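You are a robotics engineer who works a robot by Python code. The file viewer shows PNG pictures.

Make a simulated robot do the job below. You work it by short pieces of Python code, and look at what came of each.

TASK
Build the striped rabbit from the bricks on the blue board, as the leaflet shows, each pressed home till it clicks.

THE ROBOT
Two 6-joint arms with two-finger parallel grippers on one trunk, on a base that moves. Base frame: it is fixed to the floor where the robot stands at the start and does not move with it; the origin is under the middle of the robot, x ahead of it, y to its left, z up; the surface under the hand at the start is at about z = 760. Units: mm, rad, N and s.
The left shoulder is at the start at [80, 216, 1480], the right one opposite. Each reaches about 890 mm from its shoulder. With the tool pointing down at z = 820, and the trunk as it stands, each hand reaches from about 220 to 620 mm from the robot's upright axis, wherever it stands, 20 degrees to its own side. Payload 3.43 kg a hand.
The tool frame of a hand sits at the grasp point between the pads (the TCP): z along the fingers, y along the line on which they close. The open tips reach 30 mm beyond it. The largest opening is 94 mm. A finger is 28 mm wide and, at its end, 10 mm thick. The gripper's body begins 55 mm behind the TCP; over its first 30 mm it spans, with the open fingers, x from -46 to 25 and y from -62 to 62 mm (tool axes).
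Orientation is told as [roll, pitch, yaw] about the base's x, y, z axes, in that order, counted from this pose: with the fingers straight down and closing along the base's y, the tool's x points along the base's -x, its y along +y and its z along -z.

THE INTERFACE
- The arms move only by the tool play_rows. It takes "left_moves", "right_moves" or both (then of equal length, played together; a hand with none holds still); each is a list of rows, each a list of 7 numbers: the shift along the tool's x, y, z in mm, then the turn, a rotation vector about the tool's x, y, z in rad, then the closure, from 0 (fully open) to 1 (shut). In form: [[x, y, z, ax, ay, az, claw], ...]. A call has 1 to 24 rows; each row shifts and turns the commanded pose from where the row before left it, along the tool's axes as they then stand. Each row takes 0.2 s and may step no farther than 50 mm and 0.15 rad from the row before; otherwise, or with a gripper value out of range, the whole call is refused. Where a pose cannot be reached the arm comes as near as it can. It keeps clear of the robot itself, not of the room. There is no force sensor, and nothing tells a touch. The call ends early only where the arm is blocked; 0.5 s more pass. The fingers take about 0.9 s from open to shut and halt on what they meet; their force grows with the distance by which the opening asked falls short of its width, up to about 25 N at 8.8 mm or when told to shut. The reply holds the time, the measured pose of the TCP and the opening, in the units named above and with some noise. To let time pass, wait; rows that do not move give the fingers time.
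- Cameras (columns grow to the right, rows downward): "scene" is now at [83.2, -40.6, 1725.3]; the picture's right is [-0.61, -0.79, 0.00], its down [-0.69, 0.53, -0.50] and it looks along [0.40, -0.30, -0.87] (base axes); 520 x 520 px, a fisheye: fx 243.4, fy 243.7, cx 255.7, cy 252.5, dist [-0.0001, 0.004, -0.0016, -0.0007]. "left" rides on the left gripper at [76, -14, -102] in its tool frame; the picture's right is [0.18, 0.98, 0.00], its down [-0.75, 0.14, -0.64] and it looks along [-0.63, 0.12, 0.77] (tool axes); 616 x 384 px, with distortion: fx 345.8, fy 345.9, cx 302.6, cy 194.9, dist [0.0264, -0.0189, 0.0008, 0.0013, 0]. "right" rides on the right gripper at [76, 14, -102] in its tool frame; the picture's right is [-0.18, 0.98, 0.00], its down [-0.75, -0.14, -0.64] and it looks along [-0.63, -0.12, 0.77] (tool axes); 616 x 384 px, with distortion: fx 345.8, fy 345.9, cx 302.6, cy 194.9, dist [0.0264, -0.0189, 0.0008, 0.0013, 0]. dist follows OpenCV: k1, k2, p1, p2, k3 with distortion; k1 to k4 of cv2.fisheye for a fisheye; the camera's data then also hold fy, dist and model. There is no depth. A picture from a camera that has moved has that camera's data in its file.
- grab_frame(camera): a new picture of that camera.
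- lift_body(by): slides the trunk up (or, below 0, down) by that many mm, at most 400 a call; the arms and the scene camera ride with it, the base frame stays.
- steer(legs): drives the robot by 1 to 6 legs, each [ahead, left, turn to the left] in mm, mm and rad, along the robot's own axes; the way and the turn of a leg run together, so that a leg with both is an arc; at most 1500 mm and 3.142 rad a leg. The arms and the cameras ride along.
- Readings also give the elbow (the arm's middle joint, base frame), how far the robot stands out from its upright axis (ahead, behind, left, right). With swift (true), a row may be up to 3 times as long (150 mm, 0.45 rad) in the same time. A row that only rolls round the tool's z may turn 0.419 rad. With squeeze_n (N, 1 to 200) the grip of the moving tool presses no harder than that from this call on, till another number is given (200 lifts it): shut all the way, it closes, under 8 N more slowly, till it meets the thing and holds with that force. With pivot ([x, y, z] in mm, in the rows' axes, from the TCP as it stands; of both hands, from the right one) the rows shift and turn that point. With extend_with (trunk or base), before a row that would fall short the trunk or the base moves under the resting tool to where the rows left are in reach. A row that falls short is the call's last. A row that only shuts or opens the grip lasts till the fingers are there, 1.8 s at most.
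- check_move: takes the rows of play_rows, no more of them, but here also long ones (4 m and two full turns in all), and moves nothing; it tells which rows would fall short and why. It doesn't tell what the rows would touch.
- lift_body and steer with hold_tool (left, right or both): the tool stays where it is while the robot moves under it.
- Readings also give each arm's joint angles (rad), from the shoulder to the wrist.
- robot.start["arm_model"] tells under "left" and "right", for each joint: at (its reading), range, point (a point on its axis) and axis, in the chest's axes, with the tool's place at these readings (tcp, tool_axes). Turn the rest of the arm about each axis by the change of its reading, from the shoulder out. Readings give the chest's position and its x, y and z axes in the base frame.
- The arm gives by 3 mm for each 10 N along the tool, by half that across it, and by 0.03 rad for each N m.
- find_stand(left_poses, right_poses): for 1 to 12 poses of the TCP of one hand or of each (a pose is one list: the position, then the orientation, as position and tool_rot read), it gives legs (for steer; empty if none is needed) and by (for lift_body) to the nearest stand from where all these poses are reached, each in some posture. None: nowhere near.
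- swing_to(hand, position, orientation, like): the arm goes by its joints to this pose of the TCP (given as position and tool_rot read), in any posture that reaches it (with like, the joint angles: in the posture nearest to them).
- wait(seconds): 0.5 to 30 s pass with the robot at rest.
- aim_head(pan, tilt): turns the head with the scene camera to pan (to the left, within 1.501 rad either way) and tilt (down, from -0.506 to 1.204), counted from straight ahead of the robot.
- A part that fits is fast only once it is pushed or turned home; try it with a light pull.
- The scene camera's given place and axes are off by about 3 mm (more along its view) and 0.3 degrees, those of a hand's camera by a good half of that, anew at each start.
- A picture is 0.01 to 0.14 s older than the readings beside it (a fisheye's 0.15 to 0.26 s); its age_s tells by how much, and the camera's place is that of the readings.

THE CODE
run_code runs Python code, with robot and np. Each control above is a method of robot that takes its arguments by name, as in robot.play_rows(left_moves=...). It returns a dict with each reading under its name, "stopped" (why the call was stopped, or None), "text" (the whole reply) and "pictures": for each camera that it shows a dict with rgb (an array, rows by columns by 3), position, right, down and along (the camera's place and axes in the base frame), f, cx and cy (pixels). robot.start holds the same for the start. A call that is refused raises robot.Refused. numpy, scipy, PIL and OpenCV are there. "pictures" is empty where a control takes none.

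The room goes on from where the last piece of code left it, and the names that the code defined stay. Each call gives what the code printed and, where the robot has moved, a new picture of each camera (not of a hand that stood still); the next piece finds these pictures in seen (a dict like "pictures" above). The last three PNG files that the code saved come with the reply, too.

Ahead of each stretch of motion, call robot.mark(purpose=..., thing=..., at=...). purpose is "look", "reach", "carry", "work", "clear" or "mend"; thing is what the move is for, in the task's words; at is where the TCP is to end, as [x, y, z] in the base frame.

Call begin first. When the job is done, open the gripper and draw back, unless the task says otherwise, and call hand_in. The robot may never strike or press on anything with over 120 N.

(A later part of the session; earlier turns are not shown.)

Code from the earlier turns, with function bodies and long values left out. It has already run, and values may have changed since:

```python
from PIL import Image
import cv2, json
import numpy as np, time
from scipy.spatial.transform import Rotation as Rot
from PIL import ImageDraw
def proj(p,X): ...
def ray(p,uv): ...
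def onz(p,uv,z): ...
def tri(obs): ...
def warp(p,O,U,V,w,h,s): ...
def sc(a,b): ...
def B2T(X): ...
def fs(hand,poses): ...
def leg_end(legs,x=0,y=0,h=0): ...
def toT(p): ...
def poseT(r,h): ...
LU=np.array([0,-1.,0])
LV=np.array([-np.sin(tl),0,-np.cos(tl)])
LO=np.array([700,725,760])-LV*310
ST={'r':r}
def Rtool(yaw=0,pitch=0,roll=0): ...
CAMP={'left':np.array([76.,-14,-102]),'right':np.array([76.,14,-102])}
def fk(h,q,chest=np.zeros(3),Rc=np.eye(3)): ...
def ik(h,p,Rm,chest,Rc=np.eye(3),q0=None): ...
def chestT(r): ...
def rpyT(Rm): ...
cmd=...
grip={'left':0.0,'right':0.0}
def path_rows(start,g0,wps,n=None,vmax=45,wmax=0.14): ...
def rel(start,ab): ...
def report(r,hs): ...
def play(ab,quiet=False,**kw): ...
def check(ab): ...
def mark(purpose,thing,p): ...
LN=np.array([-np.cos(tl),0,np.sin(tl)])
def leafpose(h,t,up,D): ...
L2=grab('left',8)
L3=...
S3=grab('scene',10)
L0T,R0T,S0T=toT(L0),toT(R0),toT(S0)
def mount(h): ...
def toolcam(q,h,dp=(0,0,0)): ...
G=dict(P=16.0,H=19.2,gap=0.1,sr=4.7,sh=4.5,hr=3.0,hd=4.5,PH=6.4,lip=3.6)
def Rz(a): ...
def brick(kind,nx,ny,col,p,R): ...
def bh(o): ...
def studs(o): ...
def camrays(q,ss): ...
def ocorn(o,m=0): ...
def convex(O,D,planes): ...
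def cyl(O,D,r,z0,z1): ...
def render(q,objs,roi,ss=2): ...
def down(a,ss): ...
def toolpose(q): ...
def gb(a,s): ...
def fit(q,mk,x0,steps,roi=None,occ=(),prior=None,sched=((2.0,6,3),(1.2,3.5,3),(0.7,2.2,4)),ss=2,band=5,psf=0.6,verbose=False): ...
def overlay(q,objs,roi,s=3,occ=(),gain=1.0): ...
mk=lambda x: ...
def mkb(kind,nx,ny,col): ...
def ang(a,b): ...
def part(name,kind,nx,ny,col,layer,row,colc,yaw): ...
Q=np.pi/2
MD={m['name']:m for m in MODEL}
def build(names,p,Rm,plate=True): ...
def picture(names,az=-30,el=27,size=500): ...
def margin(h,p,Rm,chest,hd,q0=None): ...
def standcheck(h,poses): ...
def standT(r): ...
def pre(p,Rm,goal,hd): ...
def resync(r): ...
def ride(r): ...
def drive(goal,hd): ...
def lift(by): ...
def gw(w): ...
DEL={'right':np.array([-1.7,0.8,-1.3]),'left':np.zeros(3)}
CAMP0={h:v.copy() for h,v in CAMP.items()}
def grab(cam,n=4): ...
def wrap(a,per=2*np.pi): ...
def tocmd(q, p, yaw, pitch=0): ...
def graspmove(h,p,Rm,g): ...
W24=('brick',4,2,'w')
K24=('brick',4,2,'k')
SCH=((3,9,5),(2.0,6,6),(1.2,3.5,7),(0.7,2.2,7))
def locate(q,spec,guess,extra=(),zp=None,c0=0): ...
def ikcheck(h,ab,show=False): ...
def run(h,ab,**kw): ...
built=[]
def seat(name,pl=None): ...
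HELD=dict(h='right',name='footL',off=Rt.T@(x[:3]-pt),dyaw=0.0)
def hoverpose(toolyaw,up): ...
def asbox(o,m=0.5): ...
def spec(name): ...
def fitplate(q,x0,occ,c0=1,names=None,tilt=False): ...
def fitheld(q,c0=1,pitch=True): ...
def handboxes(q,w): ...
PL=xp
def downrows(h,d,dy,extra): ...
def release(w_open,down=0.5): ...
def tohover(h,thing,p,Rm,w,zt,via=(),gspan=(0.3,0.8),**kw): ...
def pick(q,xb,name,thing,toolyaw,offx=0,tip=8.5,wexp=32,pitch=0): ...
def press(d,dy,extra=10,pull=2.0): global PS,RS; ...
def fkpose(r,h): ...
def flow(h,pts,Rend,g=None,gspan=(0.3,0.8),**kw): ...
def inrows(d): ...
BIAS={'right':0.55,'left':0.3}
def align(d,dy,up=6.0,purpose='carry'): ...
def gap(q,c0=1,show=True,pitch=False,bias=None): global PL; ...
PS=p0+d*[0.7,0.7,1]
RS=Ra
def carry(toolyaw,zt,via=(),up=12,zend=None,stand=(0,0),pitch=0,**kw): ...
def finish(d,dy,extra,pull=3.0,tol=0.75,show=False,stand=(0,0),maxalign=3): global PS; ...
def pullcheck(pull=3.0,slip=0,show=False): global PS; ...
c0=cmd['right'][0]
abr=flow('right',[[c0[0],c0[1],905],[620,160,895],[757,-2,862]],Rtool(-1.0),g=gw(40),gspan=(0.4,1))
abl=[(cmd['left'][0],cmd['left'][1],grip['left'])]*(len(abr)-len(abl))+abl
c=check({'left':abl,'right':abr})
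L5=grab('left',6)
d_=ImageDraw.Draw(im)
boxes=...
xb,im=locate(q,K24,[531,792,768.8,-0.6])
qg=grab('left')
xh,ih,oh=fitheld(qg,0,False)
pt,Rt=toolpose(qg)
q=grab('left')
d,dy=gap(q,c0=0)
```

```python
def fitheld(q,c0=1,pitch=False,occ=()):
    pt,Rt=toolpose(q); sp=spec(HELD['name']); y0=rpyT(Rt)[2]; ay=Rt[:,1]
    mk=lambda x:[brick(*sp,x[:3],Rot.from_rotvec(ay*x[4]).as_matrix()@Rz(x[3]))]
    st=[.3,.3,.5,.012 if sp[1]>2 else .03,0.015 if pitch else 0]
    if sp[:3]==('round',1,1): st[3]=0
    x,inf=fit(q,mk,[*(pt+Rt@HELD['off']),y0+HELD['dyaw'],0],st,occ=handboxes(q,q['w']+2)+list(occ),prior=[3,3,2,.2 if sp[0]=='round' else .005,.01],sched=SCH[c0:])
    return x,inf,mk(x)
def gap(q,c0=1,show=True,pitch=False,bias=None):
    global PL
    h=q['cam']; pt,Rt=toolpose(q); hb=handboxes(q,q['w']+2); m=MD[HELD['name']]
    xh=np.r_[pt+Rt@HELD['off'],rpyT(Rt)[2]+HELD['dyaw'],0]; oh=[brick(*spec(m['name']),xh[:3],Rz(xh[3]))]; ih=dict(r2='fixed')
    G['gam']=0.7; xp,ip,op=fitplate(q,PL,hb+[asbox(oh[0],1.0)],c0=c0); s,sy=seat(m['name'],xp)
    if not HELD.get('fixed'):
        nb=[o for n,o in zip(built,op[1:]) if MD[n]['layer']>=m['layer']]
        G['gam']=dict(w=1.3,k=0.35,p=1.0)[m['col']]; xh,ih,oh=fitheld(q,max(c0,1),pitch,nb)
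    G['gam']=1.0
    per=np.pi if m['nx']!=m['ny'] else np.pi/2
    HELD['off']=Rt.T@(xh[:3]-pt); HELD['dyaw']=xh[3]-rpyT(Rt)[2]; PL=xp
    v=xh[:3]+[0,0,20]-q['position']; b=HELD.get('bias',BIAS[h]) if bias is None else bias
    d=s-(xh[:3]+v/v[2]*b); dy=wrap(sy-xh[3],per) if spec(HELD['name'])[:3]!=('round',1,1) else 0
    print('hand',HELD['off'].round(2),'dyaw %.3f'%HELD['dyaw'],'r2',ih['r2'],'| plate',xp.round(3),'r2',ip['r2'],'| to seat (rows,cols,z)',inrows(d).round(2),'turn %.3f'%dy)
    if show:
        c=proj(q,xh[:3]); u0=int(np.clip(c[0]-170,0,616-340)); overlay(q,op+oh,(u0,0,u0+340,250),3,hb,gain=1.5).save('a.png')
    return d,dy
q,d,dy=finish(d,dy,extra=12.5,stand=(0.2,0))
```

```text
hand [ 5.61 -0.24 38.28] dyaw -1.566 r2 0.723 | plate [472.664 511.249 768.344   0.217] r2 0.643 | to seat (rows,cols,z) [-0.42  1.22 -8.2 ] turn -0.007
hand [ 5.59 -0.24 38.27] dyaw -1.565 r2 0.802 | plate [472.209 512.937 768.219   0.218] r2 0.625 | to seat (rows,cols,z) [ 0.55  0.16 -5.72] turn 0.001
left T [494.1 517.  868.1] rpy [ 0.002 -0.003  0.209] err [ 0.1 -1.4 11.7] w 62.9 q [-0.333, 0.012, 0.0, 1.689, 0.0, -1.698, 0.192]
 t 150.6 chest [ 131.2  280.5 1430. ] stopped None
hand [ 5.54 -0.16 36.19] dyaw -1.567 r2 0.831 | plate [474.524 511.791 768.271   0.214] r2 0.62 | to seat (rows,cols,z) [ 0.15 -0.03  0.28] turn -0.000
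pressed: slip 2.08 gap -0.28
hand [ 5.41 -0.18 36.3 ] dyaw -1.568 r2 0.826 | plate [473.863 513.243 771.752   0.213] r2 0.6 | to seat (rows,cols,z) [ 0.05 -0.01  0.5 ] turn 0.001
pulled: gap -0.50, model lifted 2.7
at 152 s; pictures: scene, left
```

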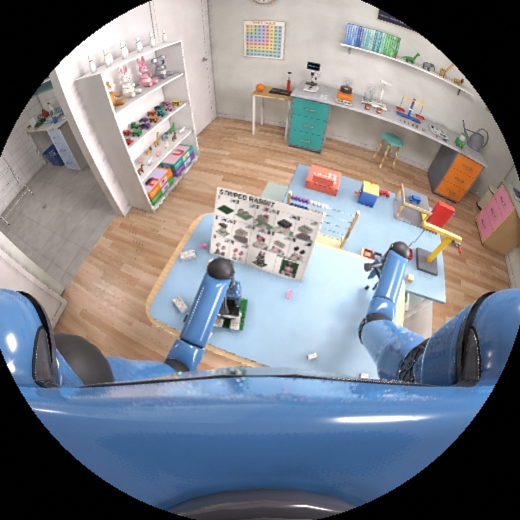

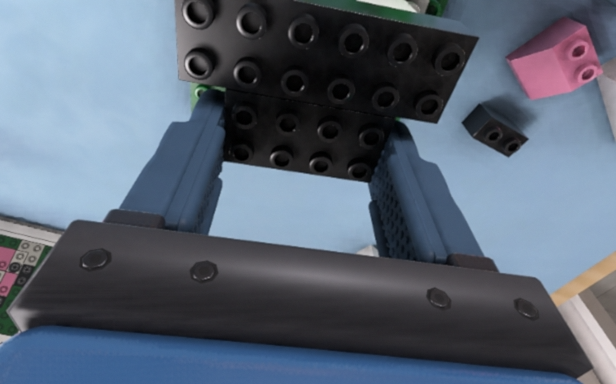

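```python
release(74,down=0.3)
x0=np.array([428,710,768,1.13])
r=tohover('left','white 2x4 brick',(x0[0]-1,x0[1]-2,862),Rtool(x0[3]),52,905,via=[(455,630,900)],gspan=(0.5,1))
q=grab('left'); xb,im=locate(q,W24,x0); im.save('b.png')
```

```text
opened to 73.4
ik left: rows 10 miss 0.0 elbow z 1065 j4 min 1.70 j6 min -1.82 j7 0.19..0.57
left T [426.6 707.1 864.1] rpy [0.001 0.006 1.129] err [-0.4 -0.9  2.1] w 51.1 q [0.241, -0.014, 0.0, 1.709, 0.003, -1.696, 0.538]
 t 154.8 chest [ 133.9  282.4 1428.6] stopped None
found [430.198 710.247 769.401   1.084] r2 0.826 sd [0.019 0.043 0.098 0.001]
at 155 s; pictures: scene, left, b.png
```

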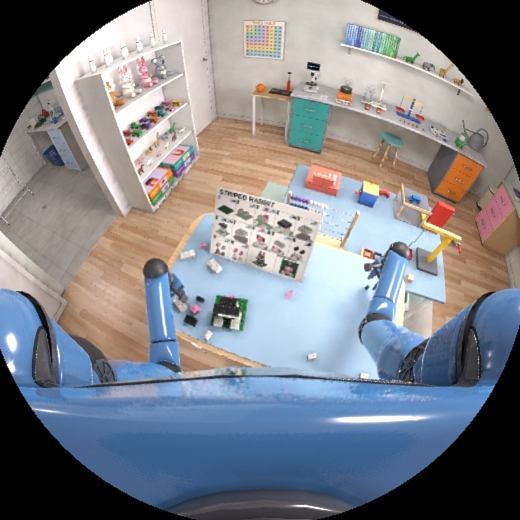

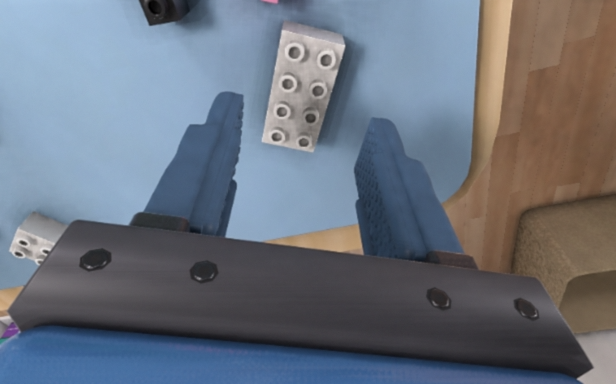

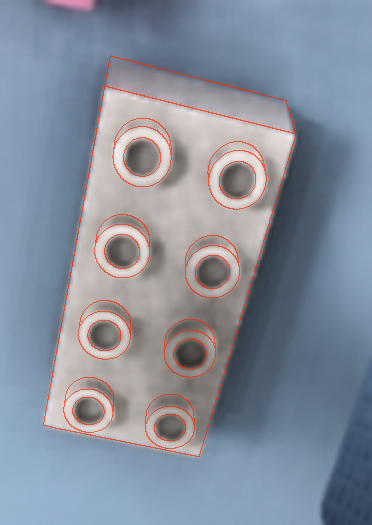

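```python
pick(q,xb,'w5R','white 2x4 brick',xb[3],offx=6.0,tip=10)
carry(PL[3],925,z0=915,up=12,zend=930)
q=grab('left'); d,dy=gap(q,c0=0)
```

```text
ik left: rows 6 miss 0.0 elbow z 1066 j4 min 1.49 j6 min -1.64 j7 0.49..0.51
left T [432.4 716.1 807.5] rpy [0.001 0.005 1.084] err [0.  0.4 0.2] w 30.5 q [0.25, 0.028, 0.0, 1.485, 0.002, -1.518, 0.48]
 t 157.2 chest [ 133.9  282.3 1428.6] stopped None
ik left: rows 10 miss 0.0 elbow z 1065 j4 min 1.55 j6 min -1.90 j7 0.24..0.49
left T [467.7 495.4 906.4] rpy [ 0.002 -0.003  0.215] err [ 0.2 -0.1  1.9] w 30.5 q [-0.407, -0.058, 0.0, 1.89, -0.005, -1.831, 0.267]
 t 159.7 chest [ 133.7  282.6 1428.6] stopped None
hand [ 6.68 -0.3  39.86] dyaw 0.001 r2 0.653 | plate [474.576 512.982 768.492   0.213] r2 0.716 | to seat (rows,cols,z) [  0.99   1.53 -15.52] turn -0.001
at 160 s; pictures: scene, left, a.png
```

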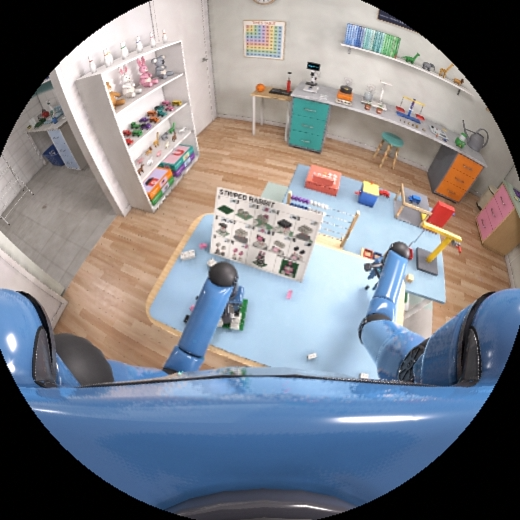

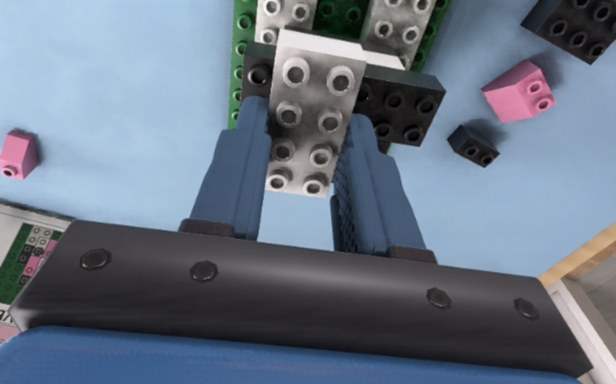

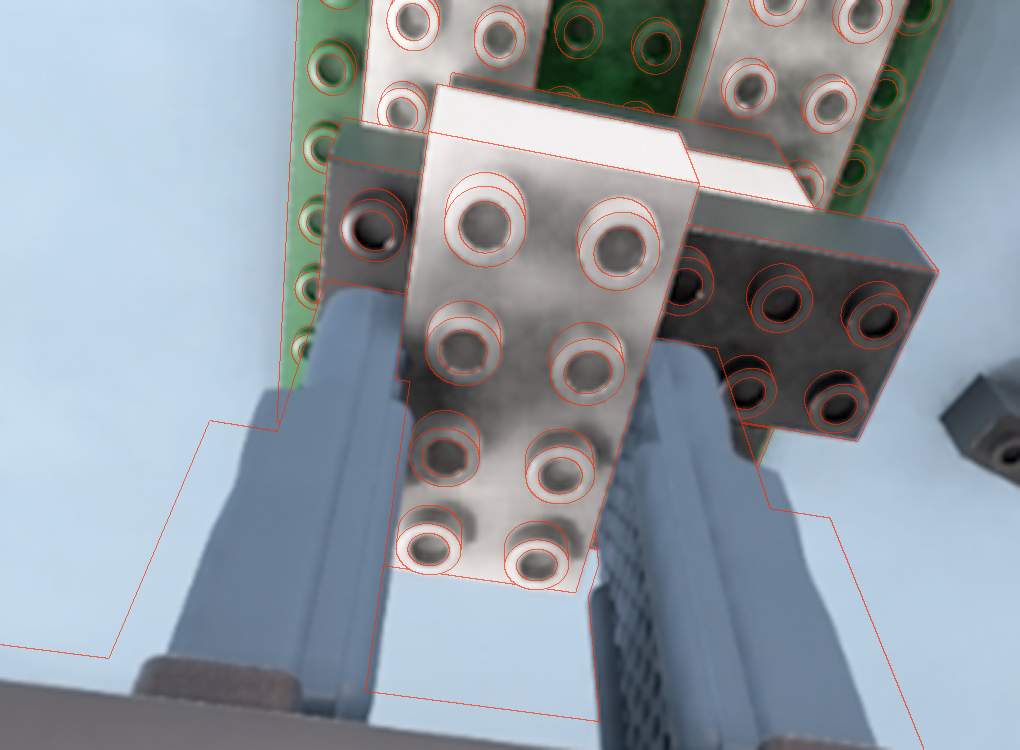

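```python
q,d,dy=finish(d,dy,extra=11.5)
```

```text
hand [ 6.63 -0.3  39.88] dyaw 0.002 r2 0.665 | plate [474.281 513.046 769.033   0.215] r2 0.691 | to seat (rows,cols,z) [-0.64 -0.37 -5.84] turn -0.004
left T [466.5 496.7 890.2] rpy [ 0.009 -0.012  0.208] err [-1.1 -0.1 12.3] w 30.4 q [-0.401, -0.061, 0.0, 1.838, -0.009, -1.77, 0.257]
 t 161.9 chest [ 131.   280.8 1429.6] stopped None
hand [ 6.85 -0.32 38.84] dyaw 0.002 r2 0.667 | plate [474.111 513.637 768.279   0.213] r2 0.684 | to seat (rows,cols,z) [-0.24  0.35  0.06] turn 0.001
pressed: slip 1.05 gap -0.06
hand [ 6.72 -0.26 38.76] dyaw 0.002 r2 0.654 | plate [472.921 511.483 773.427   0.211] r2 0.637 | to seat (rows,cols,z) [-0.67  0.08  0.53] turn 0.004
pulled: gap -0.53, model lifted 4.3
at 163 s; pictures: scene, left
```

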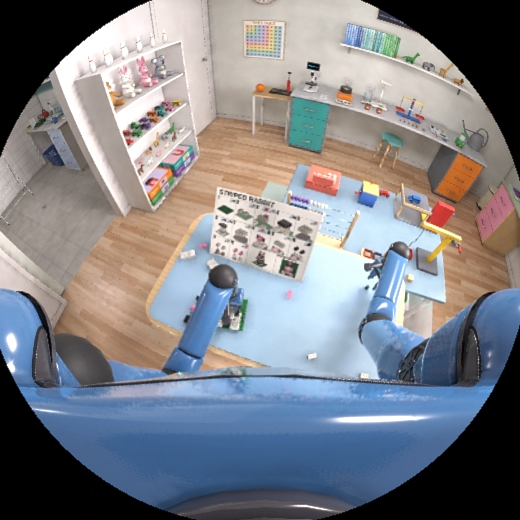

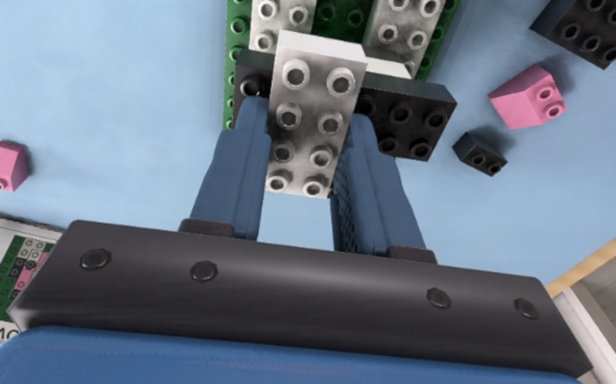

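```python
def release(w_open,down=None):
    h=HELD['h']; down=float(np.clip(PL[2]-768.7-3+0.3,0.3,2.5)) if down is None else down; p=PS-[0,0,down]
    mark('clear',HELD.get('thing','brick'),p)
    play({h:[(p,RS,1.0),(p,RS,gw(w_open))]},quiet=True); built.append(HELD['name']); PL[2]=768.7
    print('opened to',ST['r'][h+'_gripper_width'])
release(44)
x0=np.array([639,654,768,1.119])
r=tohover('left','white 2x4 brick',(x0[0]-3,x0[1],862),Rtool(x0[3]-Q),80,925,via=[(560,580,915)],gspan=(0.5,1))
q=grab('left'); xb,im=locate(q,W24,x0); im.save('b.png')
assert np.linalg.norm(xb[:3]-x0[:3])<7
qW2=q
pick(q,xb,'w5L','white 2x4 brick',xb[3]-Q,offx=0.0,tip=10,wexp=64)
carry(PL[3]-Q,925,z0=895,up=12,zend=935,stand=(0,6))
q=grab('left'); d,dy=gap(q,c0=0)
```

```text
opened to 44.7
ik left: rows 8 miss 0.0 elbow z 1066 j4 min 0.98 j6 min -1.88 j7 -0.73..0.25
left T [635.  655.6 865.2] rpy [ 0.001  0.001 -0.452] err [-1.   1.6  3.2] w 79.3 q [-0.073, 0.51, 0.0, 0.981, -0.002, -1.492, -0.73]
 t 165.9 chest [ 133.   282.  1430.1] stopped None
found [638.757 652.508 767.825   1.118] r2 0.864 sd [0.034 0.017 0.076 0.001]
ik left: rows 6 miss 0.0 elbow z 1136 j4 min 0.62 j6 min -1.42 j7 -0.73..-0.72
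left T [638.2 651.5 807.7] rpy [ 0.001  0.001 -0.45 ] err [0.6 0.1 1.5] w 62.7 q [-0.082, 0.592, 0.0, 0.654, -0.002, -1.246, -0.719]
 t 168.3 chest [ 133.2  282.1 1430.1] stopped None
ik left: rows 10 miss 0.0 elbow z 1066 j4 min 0.75 j6 min -1.90 j7 -1.41..-0.72
left T [453.2 531.  906.2] rpy [-0.004 -0.003 -1.358] err [0.5 1.3 2.3] w 62.7 q [-0.291, -0.096, 0.0, 1.923, 0.003, -1.831, -1.419]
 t 170.7 chest [ 134.5  282.2 1429.2] stopped None
hand [-0.43 -0.03 39.8 ] dyaw 1.577 r2 0.794 | plate [474.128 514.719 769.693   0.212] r2 0.713 | to seat (rows,cols,z) [  0.35  -3.62 -13.36] turn -0.007
at 171 s; pictures: scene, left, b.png, a.png
```

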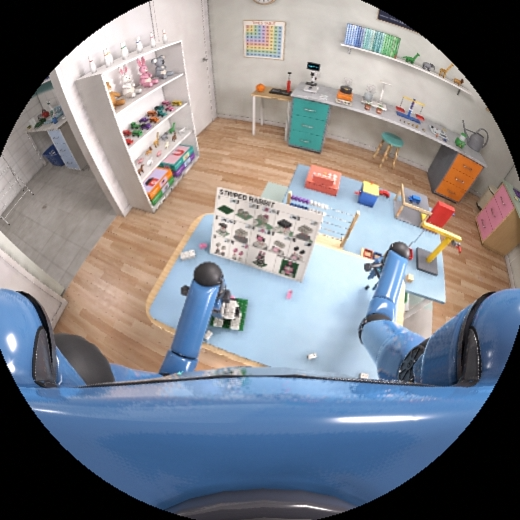

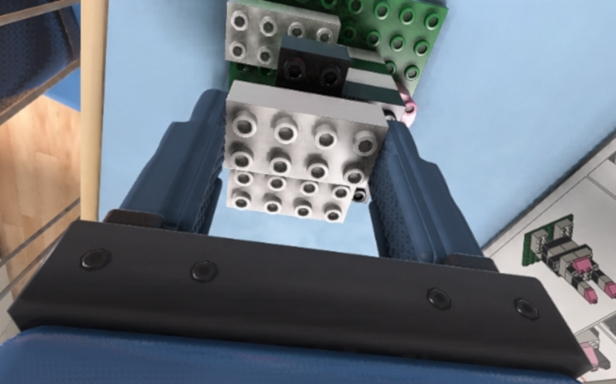

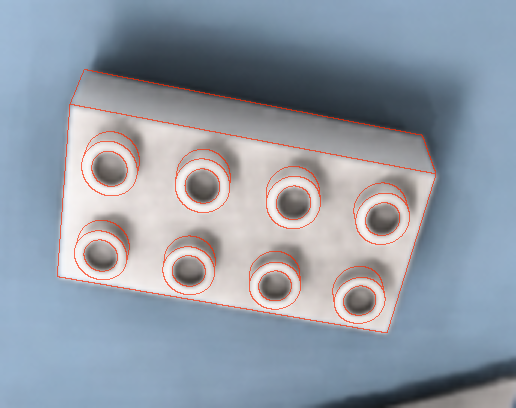

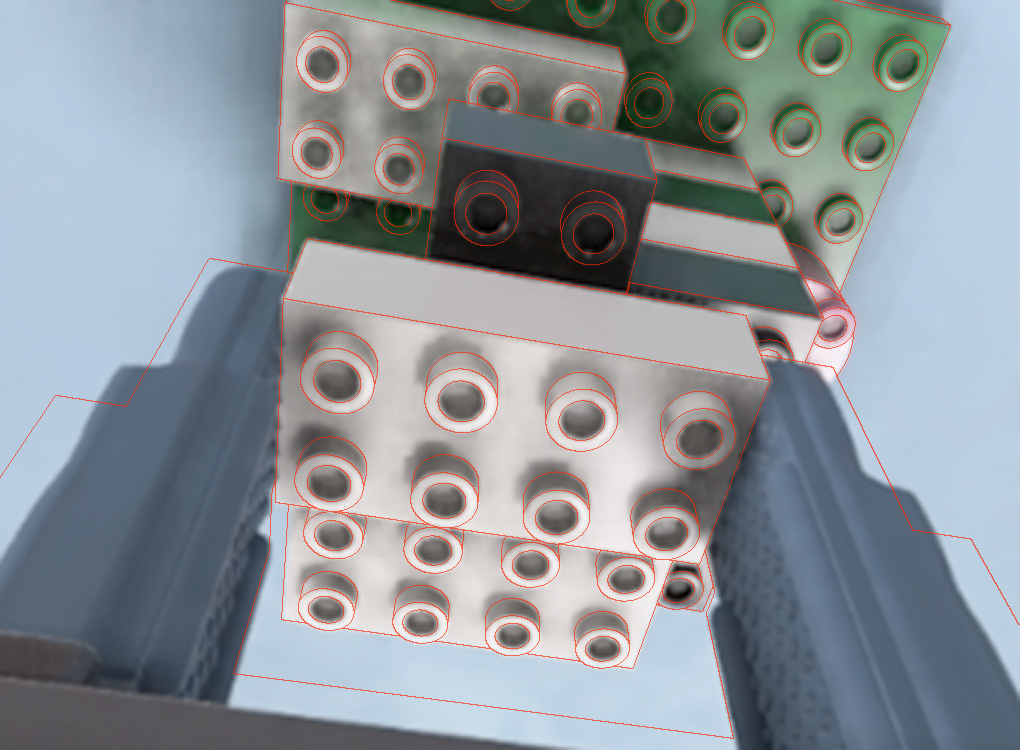

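```python
q,d,dy=finish(d,dy,extra=11,stand=(0,0.2))
```

```text
hand [-0.45 -0.06 39.81] dyaw 1.576 r2 0.797 | plate [472.71  513.767 767.305   0.212] r2 0.731 | to seat (rows,cols,z) [-0.05  0.   -7.09] turn 0.002
left T [452.3 527.2 891.8] rpy [ 0.004  0.001 -1.365] err [-1.4  0.9 13. ] w 62.7 q [-0.304, -0.096, 0.0, 1.876, 0.0, -1.777, -1.412]
 t 173.0 chest [ 131.6  280.1 1430.2] stopped None
hand [-0.4  -0.2  39.59] dyaw 1.574 r2 0.766 | plate [474.822 514.265 769.82    0.216] r2 0.745 | to seat (rows,cols,z) [-0.06  0.25  0.1 ] turn 0.003
pressed: slip 0.22 gap -0.10
hand [-0.39 -0.06 39.45] dyaw 1.576 r2 0.766 | plate [473.47  513.712 772.401   0.214] r2 0.728 | to seat (rows,cols,z) [-0.32  0.32  0.07] turn 0.003
pulled: gap -0.07, model lifted 3.3
at 174 s; pictures: scene, left
```

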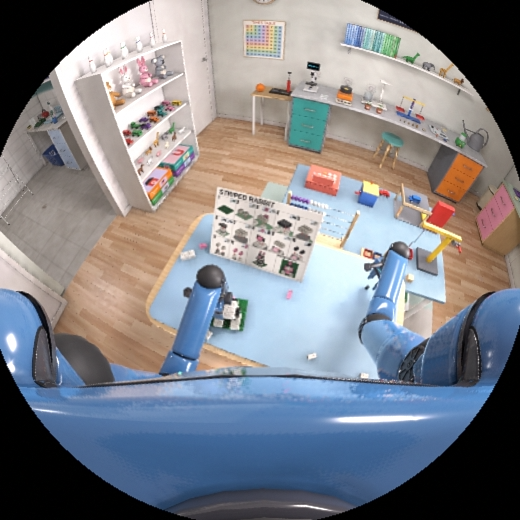

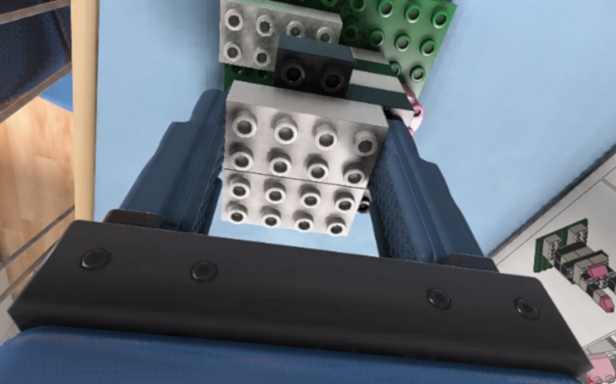

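```python
L0T['w']=94
xn,im1=locate(L0T,('slope',2,2,'p'),[431,641,768,2.7]); G['gam']=.5
xk23,im2=locate(L0T,('brick',3,2,'k'),[386,634,768,1.57]); xk12,im3=locate(L0T,('brick',2,1,'k'),[481,643,768,1.5]); G['gam']=1
xw12,im4=locate(L0T,('brick',2,1,'w'),[362,552,768,-0.15])
im=Image.new('RGB',(1100,300)); [im.paste(a,(i*270,0)) for i,a in enumerate((im1,im2,im3,im4))]; im.save('a.png')
s,_=seat('nose'); c,hd_=standT(ST['r']); print(margin('left',s+[0,0,50],Rtool(PL[3]-np.pi),c,hd_,np.array([-.3,-.1,0,1.9,0,-1.8,-2.8])))
release(74)
r=tohover('left','pink 2x2 slope brick',(xn[0]-2,xn[1]+1,862),Rtool(xn[3]-np.pi),46,928,via=[(436,630,922)],gspan=(0.5,1))
q=grab('left'); xb,im=locate(q,('slope',2,2,'p'),xn); im.save('b.png')
```

```text
found [434.097 639.538 768.672   2.715] r2 0.657 sd [0.287 0.353 0.552 0.013]
found [384.129 639.765 763.543   1.558] r2 0.773 sd [0.159 0.251 0.363 0.005]
found [481.385 643.702 762.242   1.452] r2 0.87 sd [0.367 0.383 0.629 0.01 ]
found [359.535 551.165 764.736  -0.197] r2 0.899 sd [0.14  0.206 0.474 0.006]
(array([-0.37, -0.12,  0.  ,  2.  ,  0.  , -1.89, -2.91]), np.float64(0.0), array([ 129.,  513., 1066.]))
opened to 73.7
ik left: rows 10 miss 0.0 elbow z 1066 j4 min 1.78 j6 min -1.89 j7 -1.41..-0.83
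left T [432.5 641.1 863.2] rpy [-0.007  0.001 -0.428] err [0.4 0.6 1.2] w 45.6 q [0.061, -0.087, 0.0, 1.784, 0.003, -1.702, -0.84]
 t 177.2 chest [ 133.6  282.9 1430.5] stopped None
found [434.541 643.159 768.833   2.711] r2 0.738 sd [0.109 0.041 0.266 0.003]
at 177 s; pictures: scene, left, a.png, b.png
```

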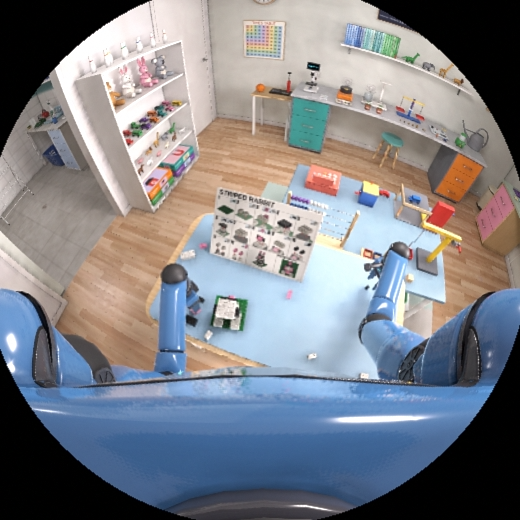

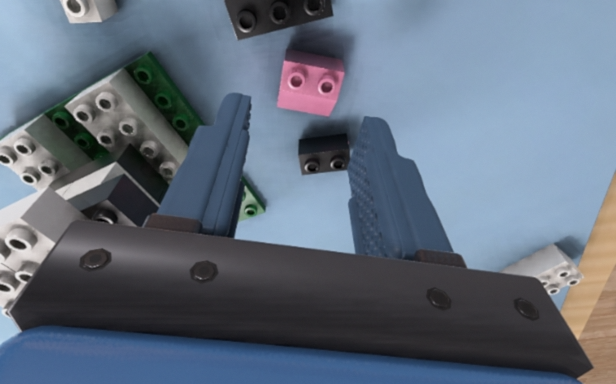

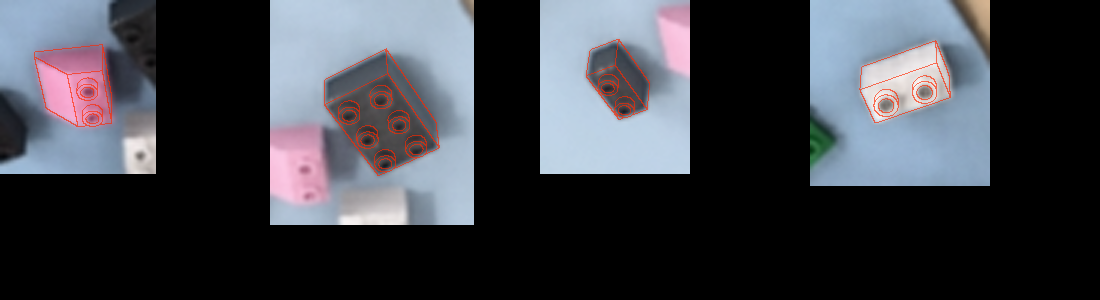

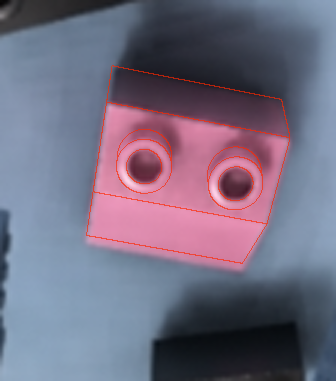

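```python
for lip in(3.6,5,6.4,8):
    G['lip']=lip; print(lip,end=' '); locate(q,('slope',2,2,'p'),xb,c0=2)
G['gam']=.5
xk23,_=locate(q,('brick',3,2,'k'),[385,639,768.5,1.558],zp=0.05); xk12,_=locate(q,('brick',2,1,'k'),[481,644,768.5,1.45],zp=0.05); G['gam']=1
def rect(c,yaw,x0,x1,y0,y1): return np.array([np.array(c[:2])+(Rz(yaw)@[a,b,0])[:2] for a,b in((x0,y0),(x1,y0),(x1,y1),(x0,y1))])
def pdist(A,B):
    def pts(P): return np.vstack([P[i]+(P[(i+1)%4]-P[i])*t for i in range(4) for t in np.linspace(0,1,20)])
    return min(min(-cv2.pointPolygonTest(Y.astype(np.float32),tuple(map(float,p)),True) for p in pts(X)) for X,Y in((A,B),(B,A)))
def clear(tcp,yaw,w,obs):
    F=[rect(tcp,yaw,-14,14,s*w/2,s*(w/2+11)) for s in(1,-1)]
    return [round(min(pdist(f,rect(x,x[3],-nx*8,nx*8,-ny*8,ny*8)) for f in F),1) for x,nx,ny in obs]
for w in(46,42):
    print(w,clear(xb,xb[3],w,[(xk23,3,2),(xk12,2,1),(PL,8,8)]))
```

```text
3.6 found [434.483 643.18  769.002   2.712] r2 0.735 sd [0.103 0.04  0.257 0.003]
5 found [434.555 643.143 768.886   2.712] r2 0.775 sd [0.092 0.034 0.23  0.002]
6.4 found [434.654 643.119 768.526   2.71 ] r2 0.823 sd [0.083 0.03  0.199 0.002]
8 found [435.208 643.032 766.883   2.708] r2 0.831 sd [0.082 0.028 0.191 0.002]
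found [383.629 639.981 768.442   1.559] r2 0.776 sd [0.023 0.029 0.049 0.001]
found [479.562 643.31  768.474   1.481] r2 0.766 sd [0.052 0.048 0.049 0.004]
46 [8.3, 14.0, 35.2]
42 [9.1, 14.0, 36.8]
at 177 s; pictures: none, as the robot has not moved
```

```python
G['lip']=6.4
xb,_=locate(q,('slope',2,2,'p'),xb,c0=2)
pick(q,xb,'nose','pink 2x2 slope brick',wrap(xb[3]-np.pi),offx=-2.0,tip=9)
qg=grab('left'); xh,ih,oh=fitheld(qg,0); pt,Rt=toolpose(qg); print('in hand on the board',Rt.T@(xh[:3]-pt),xh,ih['r2'])
HELD['off']=Rt.T@(xh[:3]-pt)
carry(PL[3]-np.pi,940,z0=935,up=12,zend=945,rot=(0.25,0.9))
q=grab('left'); d,dy=gap(q,c0=0)
```

```text
found [434.654 643.119 768.526   2.71 ] r2 0.823 sd [0.083 0.03  0.199 0.002]
ik left: rows 6 miss 0.0 elbow z 1066 j4 min 1.59 j6 min -1.64 j7 -0.84..-0.84
left T [432.9 643.  808.7] rpy [-0.004  0.003 -0.429] err [ 0.4 -0.2  2.4] w 30.7 q [0.065, -0.072, 0.0, 1.595, 0.003, -1.529, -0.845]
 t 179.5 chest [ 133.6  282.8 1430.5] stopped None
in hand on the board [-1.442 -0.308 39.435] [434.241 641.191 769.877  -3.569   0.   ] 0.694
ik left: rows 28 miss 0.0 elbow z 1066 j4 min 1.60 j6 min -1.94 j7 -2.93..-0.84
left T [444.  506.8 925.8] rpy [ 0.002  0.001 -2.926] err [ 0.3 -0.2  3.3] w 30.7 q [-0.37, -0.11, 0.0, 2.002, 0.002, -1.892, -2.908]
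 t 185.8 chest [ 133.6  282.9 1430.5] stopped None
hand [-2.51 -0.2  41.38] dyaw -3.144 r2 0.621 | plate [474.793 513.314 768.777   0.208] r2 0.837 | to seat (rows,cols,z) [  0.22   1.31 -12.7 ] turn -0.004
at 186 s; pictures: scene, left, a.png
```

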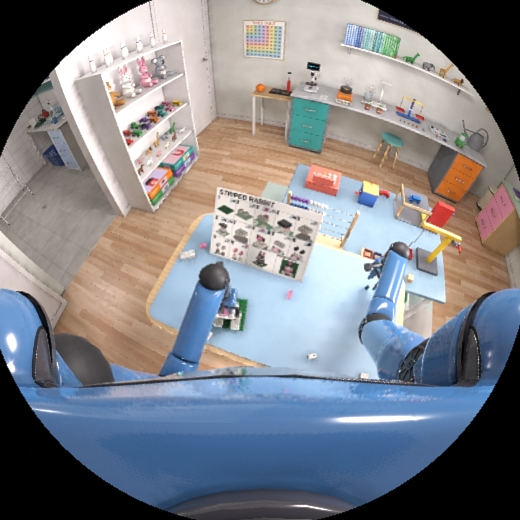

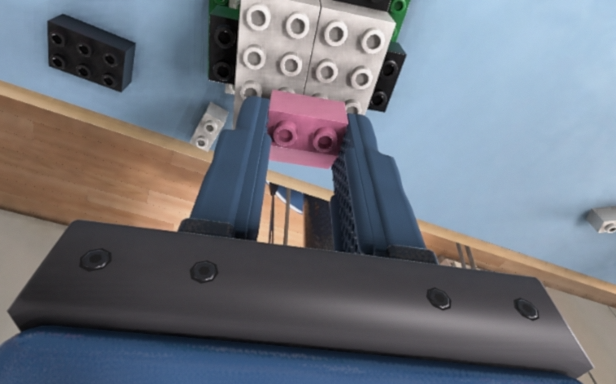

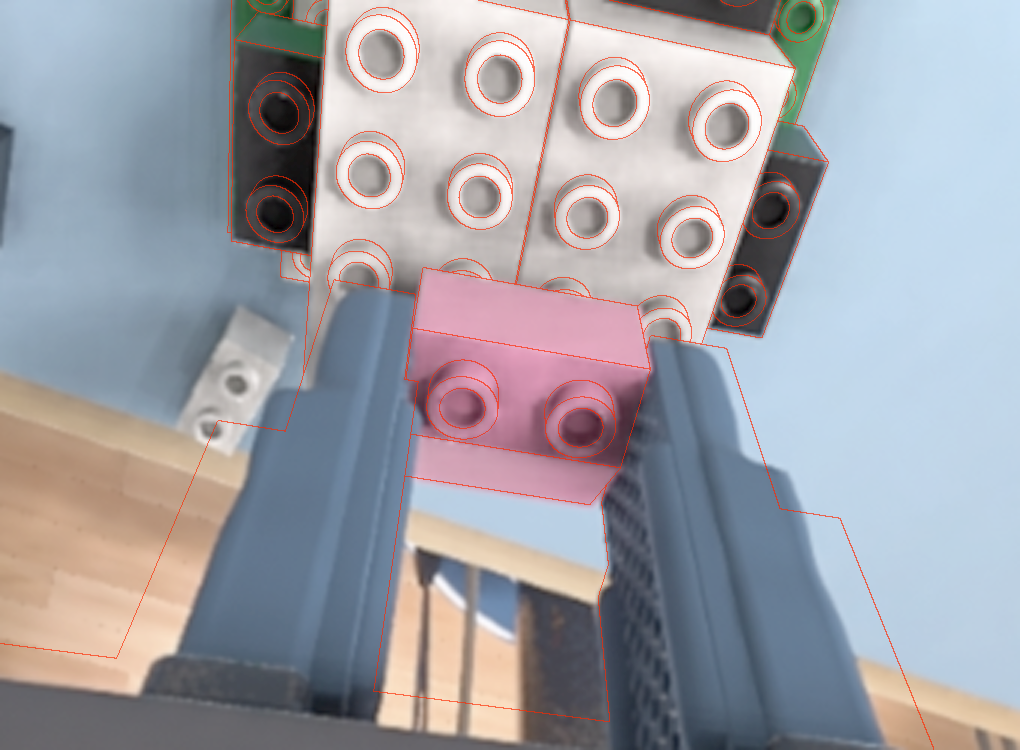

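```python
HELD['off']=np.array([-2.0,-0.26,40.4]); HELD['fixed']=True; HELD['bias']=0
d,dy=gap(q,c0=2,show=False)
q,d,dy=finish(d,dy,extra=8.5,show=True)
```

```text
hand [-2.   -0.26 40.4 ] dyaw -3.144 r2 fixed | plate [474.794 513.313 768.768   0.208] r2 0.835 | to seat (rows,cols,z) [ -0.11   1.27 -13.38] turn -0.004
hand [-2.   -0.26 40.4 ] dyaw -3.144 r2 fixed | plate [474.712 513.571 768.54    0.208] r2 0.837 | to seat (rows,cols,z) [-0.35 -0.23 -5.87] turn -0.005
left T [443.5 507.1 910.3] rpy [-0.001  0.011 -2.936] err [ 0.4 -0.8  9.2] w 30.3 q [-0.365, -0.122, 0.0, 1.965, -0.002, -1.833, -2.923]
 t 187.7 chest [ 131.9  281.1 1429.3] stopped None
hand [-2.   -0.26 40.4 ] dyaw -3.144 r2 fixed | plate [475.01  513.875 769.051   0.211] r2 0.827 | to seat (rows,cols,z) [ 0.22 -0.17  0.67] turn 0.008
pressed: slip -0.00 gap -0.67
hand [-2.   -0.26 40.4 ] dyaw -3.144 r2 fixed | plate [473.548 514.996 770.317   0.212] r2 0.814 | to seat (rows,cols,z) [ 0.22 -0.18  0.26] turn 0.008
pulled: gap -0.26, model lifted 1.2
at 189 s; pictures: scene, left, a.png
```

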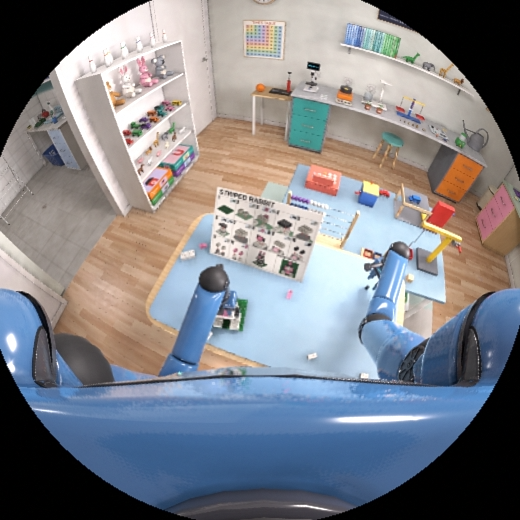

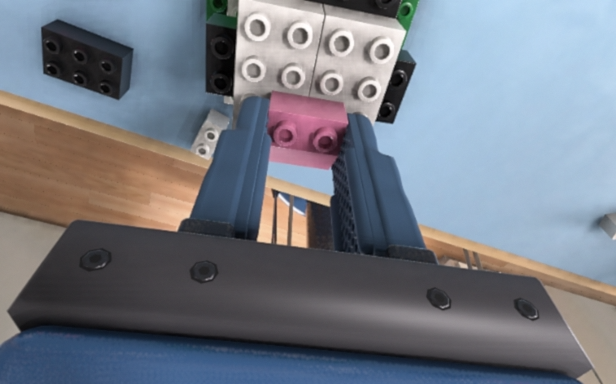

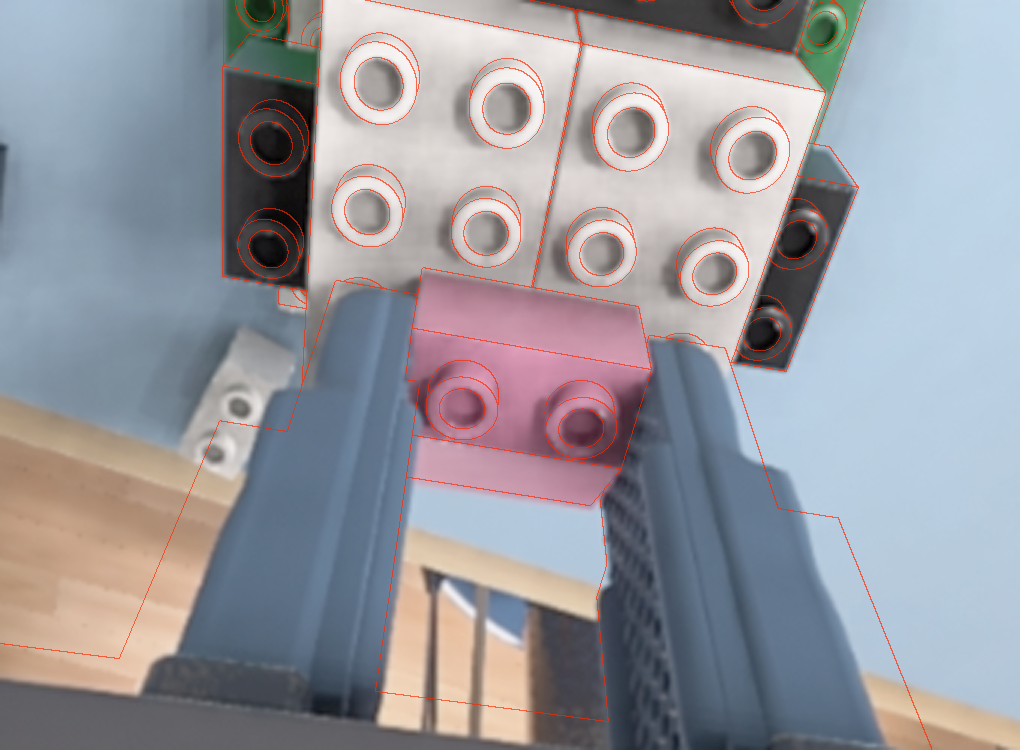

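```python
im=Image.new('RGB',(1500,700))
im.paste(Image.fromarray(L2['rgb']).crop((405,0,485,80)).resize((640,640),Image.BICUBIC),(0,0))
im.paste(Image.fromarray(S3['rgb']).crop((155,195,225,285)).resize((560,720),Image.BICUBIC),(660,0))
im.save('a.png')
print(onz(L2,(441,16),768.5),onz(L2,(441,40),790))
print([tri([(L2,uv),(S3,uv2)]) for uv,uv2 in [((441,27),(185,243))]])
# leaflet's left edge
for uv in((441,0),(432,60),(420,115)):
    d_=ray(L2,uv)[0]; t_=((np.array([697,0,768])-L2['position'])@LN)/(d_@LN); print('edge',L2['position']+d_*t_)
```

```text
[828.303 752.225 768.5  ] [836.307 756.571 790.   ]
[(array([843.768, 754.475, 769.805]), [array([-5.9,  1.8]), array([-1. ,  0.6])])]
edge [742.222 701.863 849.582]
edge [760.972 705.414 883.408]
edge [779.632 706.084 917.073]
at 189 s; pictures: a.png
```

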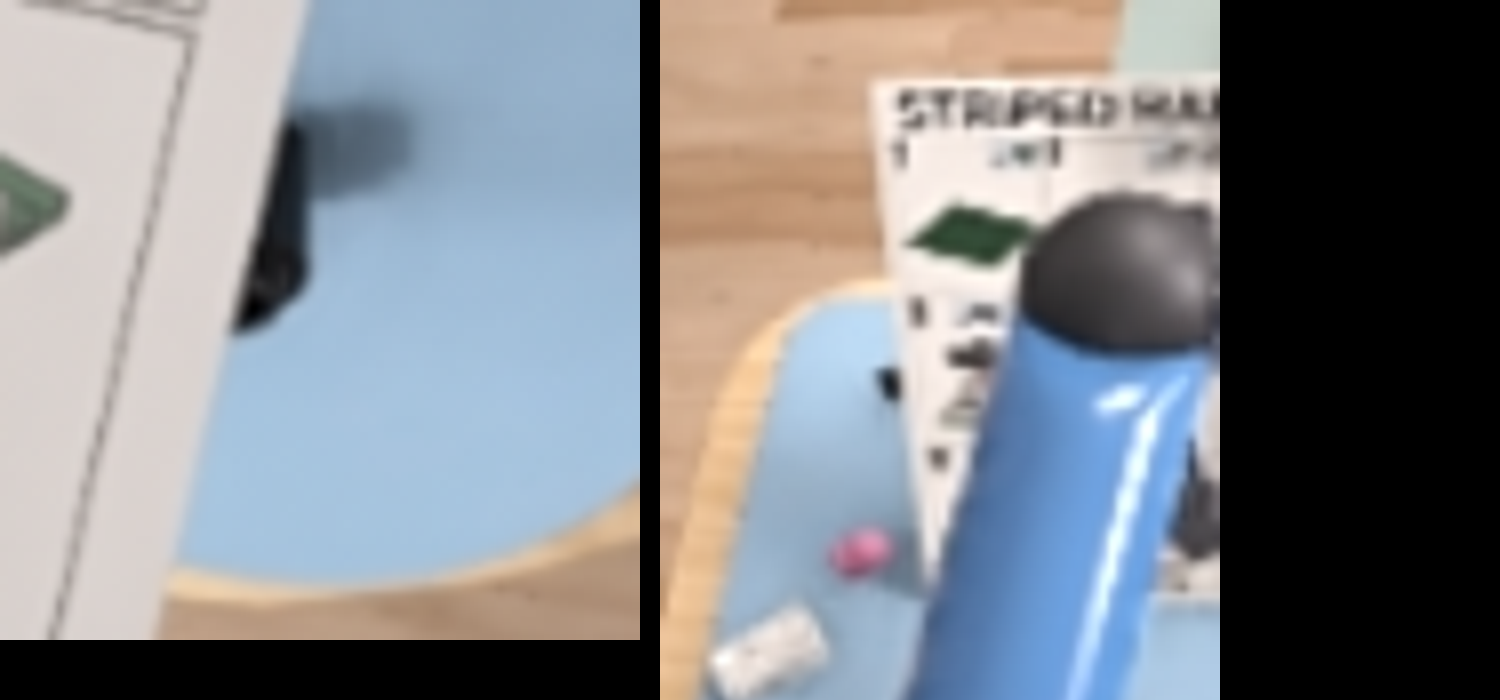

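```python
release(42,down=0.3)
c0=cmd['left'][0]; p=np.array([600,830,955.])
ab=flow('left',[[c0[0],c0[1],950],p],Rtool(-1.15),rot=(0.15,1))
mark('clear','pink 2x2 slope brick',p); r=run('left',ab)
qL=grab('left',6)
q=grab('right',6); G['gam']=.4; xb,im=locate(q,('round',1,1,'k'),[757,-2,768.5,0],zp=0.03); G['gam']=1; im.save('b.png')
Image.fromarray(warp(qL,LO+LV*200,LU,LV,200,110,5)).save('a.png')
```

```text
opened to 41.6
ik left: rows 17 miss 0.0 elbow z 1066 j4 min 1.06 j6 min -1.97 j7 -3.00..-1.75
left T [598.2 831.  958.5] rpy [-0.005 -0.004 -1.15 ] err [-1.8  1.   3.5] w 41.6 q [0.251, 0.634, 0.0, 1.065, 0.0, -1.703, -1.752]
 t 193.4 chest [ 134.5  281.2 1429.8] stopped None
found [761.965   0.414 768.492   0.   ] r2 0.812 sd [0.041 0.037 0.03  1.   ]
at 193 s; pictures: scene, left, b.png, a.png
```

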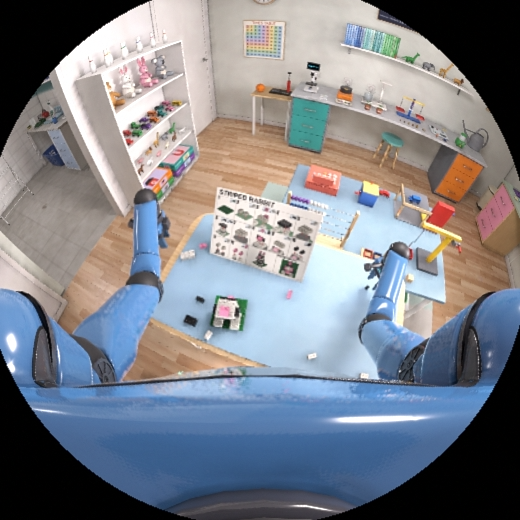

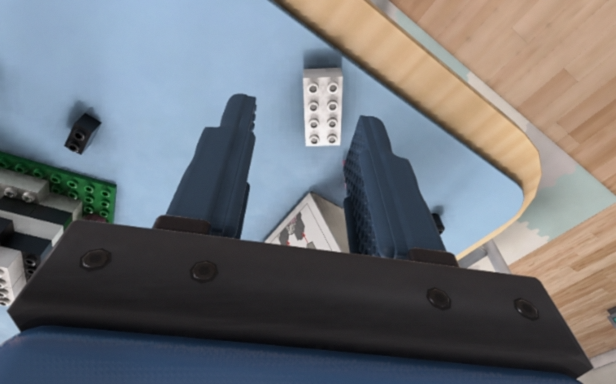

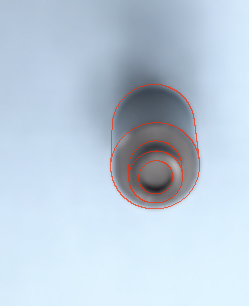

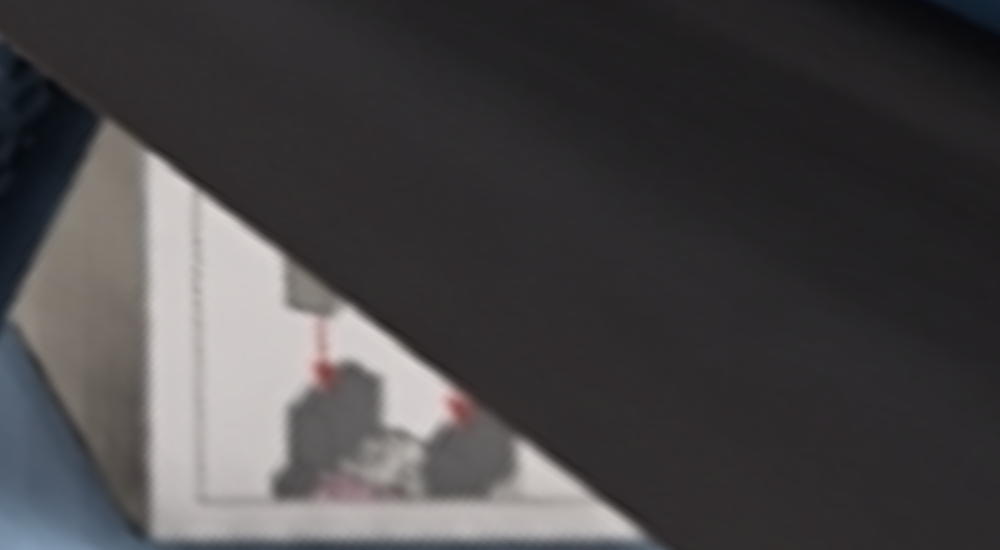

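```python
R11=('round',1,1,'k')
h='right'; ty=rpyT(toolpose(q)[1])[2]; Rt=Rtool(ty); off=np.array([9.3,0,38.3])
p,Rm=tocmd(q,xb[:3]-Rt@off,ty)
mark('reach','round black brick',p); r=run(h,graspmove(h,p,Rm,grip[h])[:-1])
q1=grab(h,6); G['gam']=.4
for zp in(0.03,3):
    x1,im=locate(q1,R11,xb,zp=zp); pt,Rt=toolpose(q1); print(Rt.T@(x1[:3]-pt))
G['gam']=1; im.save('b.png'); print(toolpose(q)[0],pt, fkpose(r,h)-cmd[h][0])
```

```text
ik right: rows 5 miss 0.0 elbow z 1112 j4 min 0.85 j6 min -1.49 j7 0.77..0.77
right T [766.   -5.7 805.6] rpy [-0.003  0.    -1.002] err [-0.9  0.6  0.3] w 40.2 q [0.579, 0.471, 0.0, 0.86, -0.002, -1.333, 0.775]
 t 194.6 chest [ 134.9  280.9 1429.8] stopped None
found [762.745   1.192 768.473   0.   ] r2 0.704 sd [0.035 0.037 0.03  1.   ]
[ 7.479 -0.974 39.221]
found [763.463  -0.968 764.556   0.   ] r2 0.807 sd [0.043 0.113 0.213 1.   ]
[ 5.279 -1.517 43.144]
[757.099  -3.084 863.444] [767.651  -4.452 807.706] [ 0.694 -0.146  1.945]
at 195 s; pictures: scene, right, b.png
```

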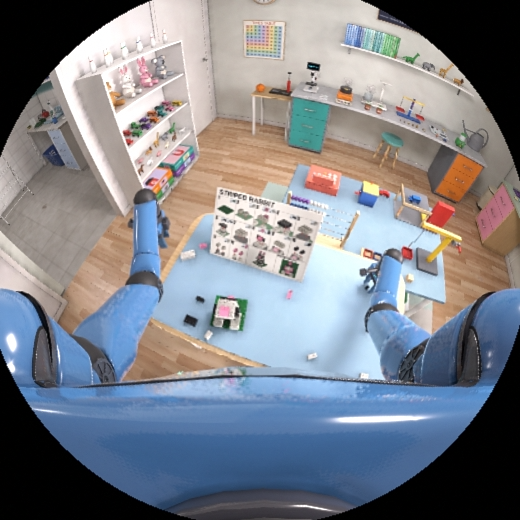

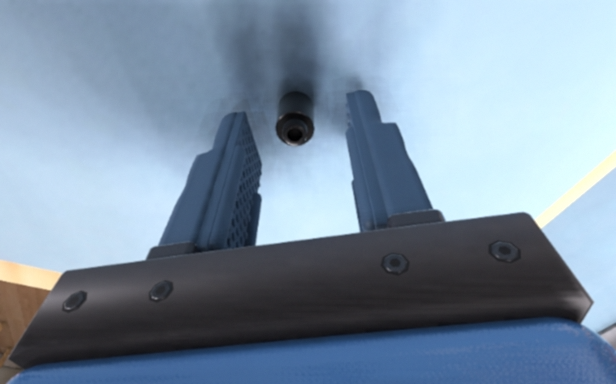

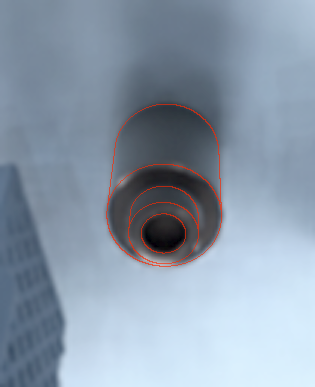

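```python
p=cmd[h][0]+cmd[h][1]@np.array([-1.5,-0.8,0]); Rm=cmd[h][1]
mark('reach','round black brick',p); r=play({h:[(p,Rm,grip[h]),(p,Rm,1.0)]})
q2=grab(h,8); G['gam']=.4
for rad_gap in(0.1,0.3):
    G['gap']=rad_gap
    for zp in(0.03,3):
        x2,im=locate(q2,R11,[*x1[:2],769.2,0],zp=zp); pt,Rt=toolpose(q2); print(rad_gap,Rt.T@(x2[:3]-pt))
G['gam']=1; G['gap']=0.1; im.save('b.png'); print(pt, fkpose(r,h)-cmd[h][0])
```

```text
right T [767.3  -7.8 805.7] rpy [-0.003  0.    -1.002] err [0.3 0.2 0.4] w 14.5 q [0.581, 0.475, 0.0, 0.852, -0.003, -1.328, 0.773]
 t 195.7 chest [ 134.5  281.  1429.8] stopped None
found [761.728  -1.45  769.2     0.   ] r2 0.206 sd [0.16  0.112 0.03  1.   ]
0.1 [ 6.658 -0.729 37.002]
found [763.03   -3.216 765.374   0.   ] r2 0.25 sd [0.212 0.474 0.936 1.   ]
0.1 [ 4.466 -0.565 40.826]
found [762.587  -1.036 769.2     0.   ] r2 0.264 sd [0.13  0.106 0.03  1.   ]
0.3 [ 6.546  0.218 36.999]
found [762.751  -1.587 768.011   0.   ] r2 0.284 sd [0.191 0.428 0.851 1.   ]
0.3 [ 5.993  0.065 38.189]
[766.049  -6.625 806.195] [1.102 0.257 1.736]
at 196 s; pictures: scene, right, b.png
```

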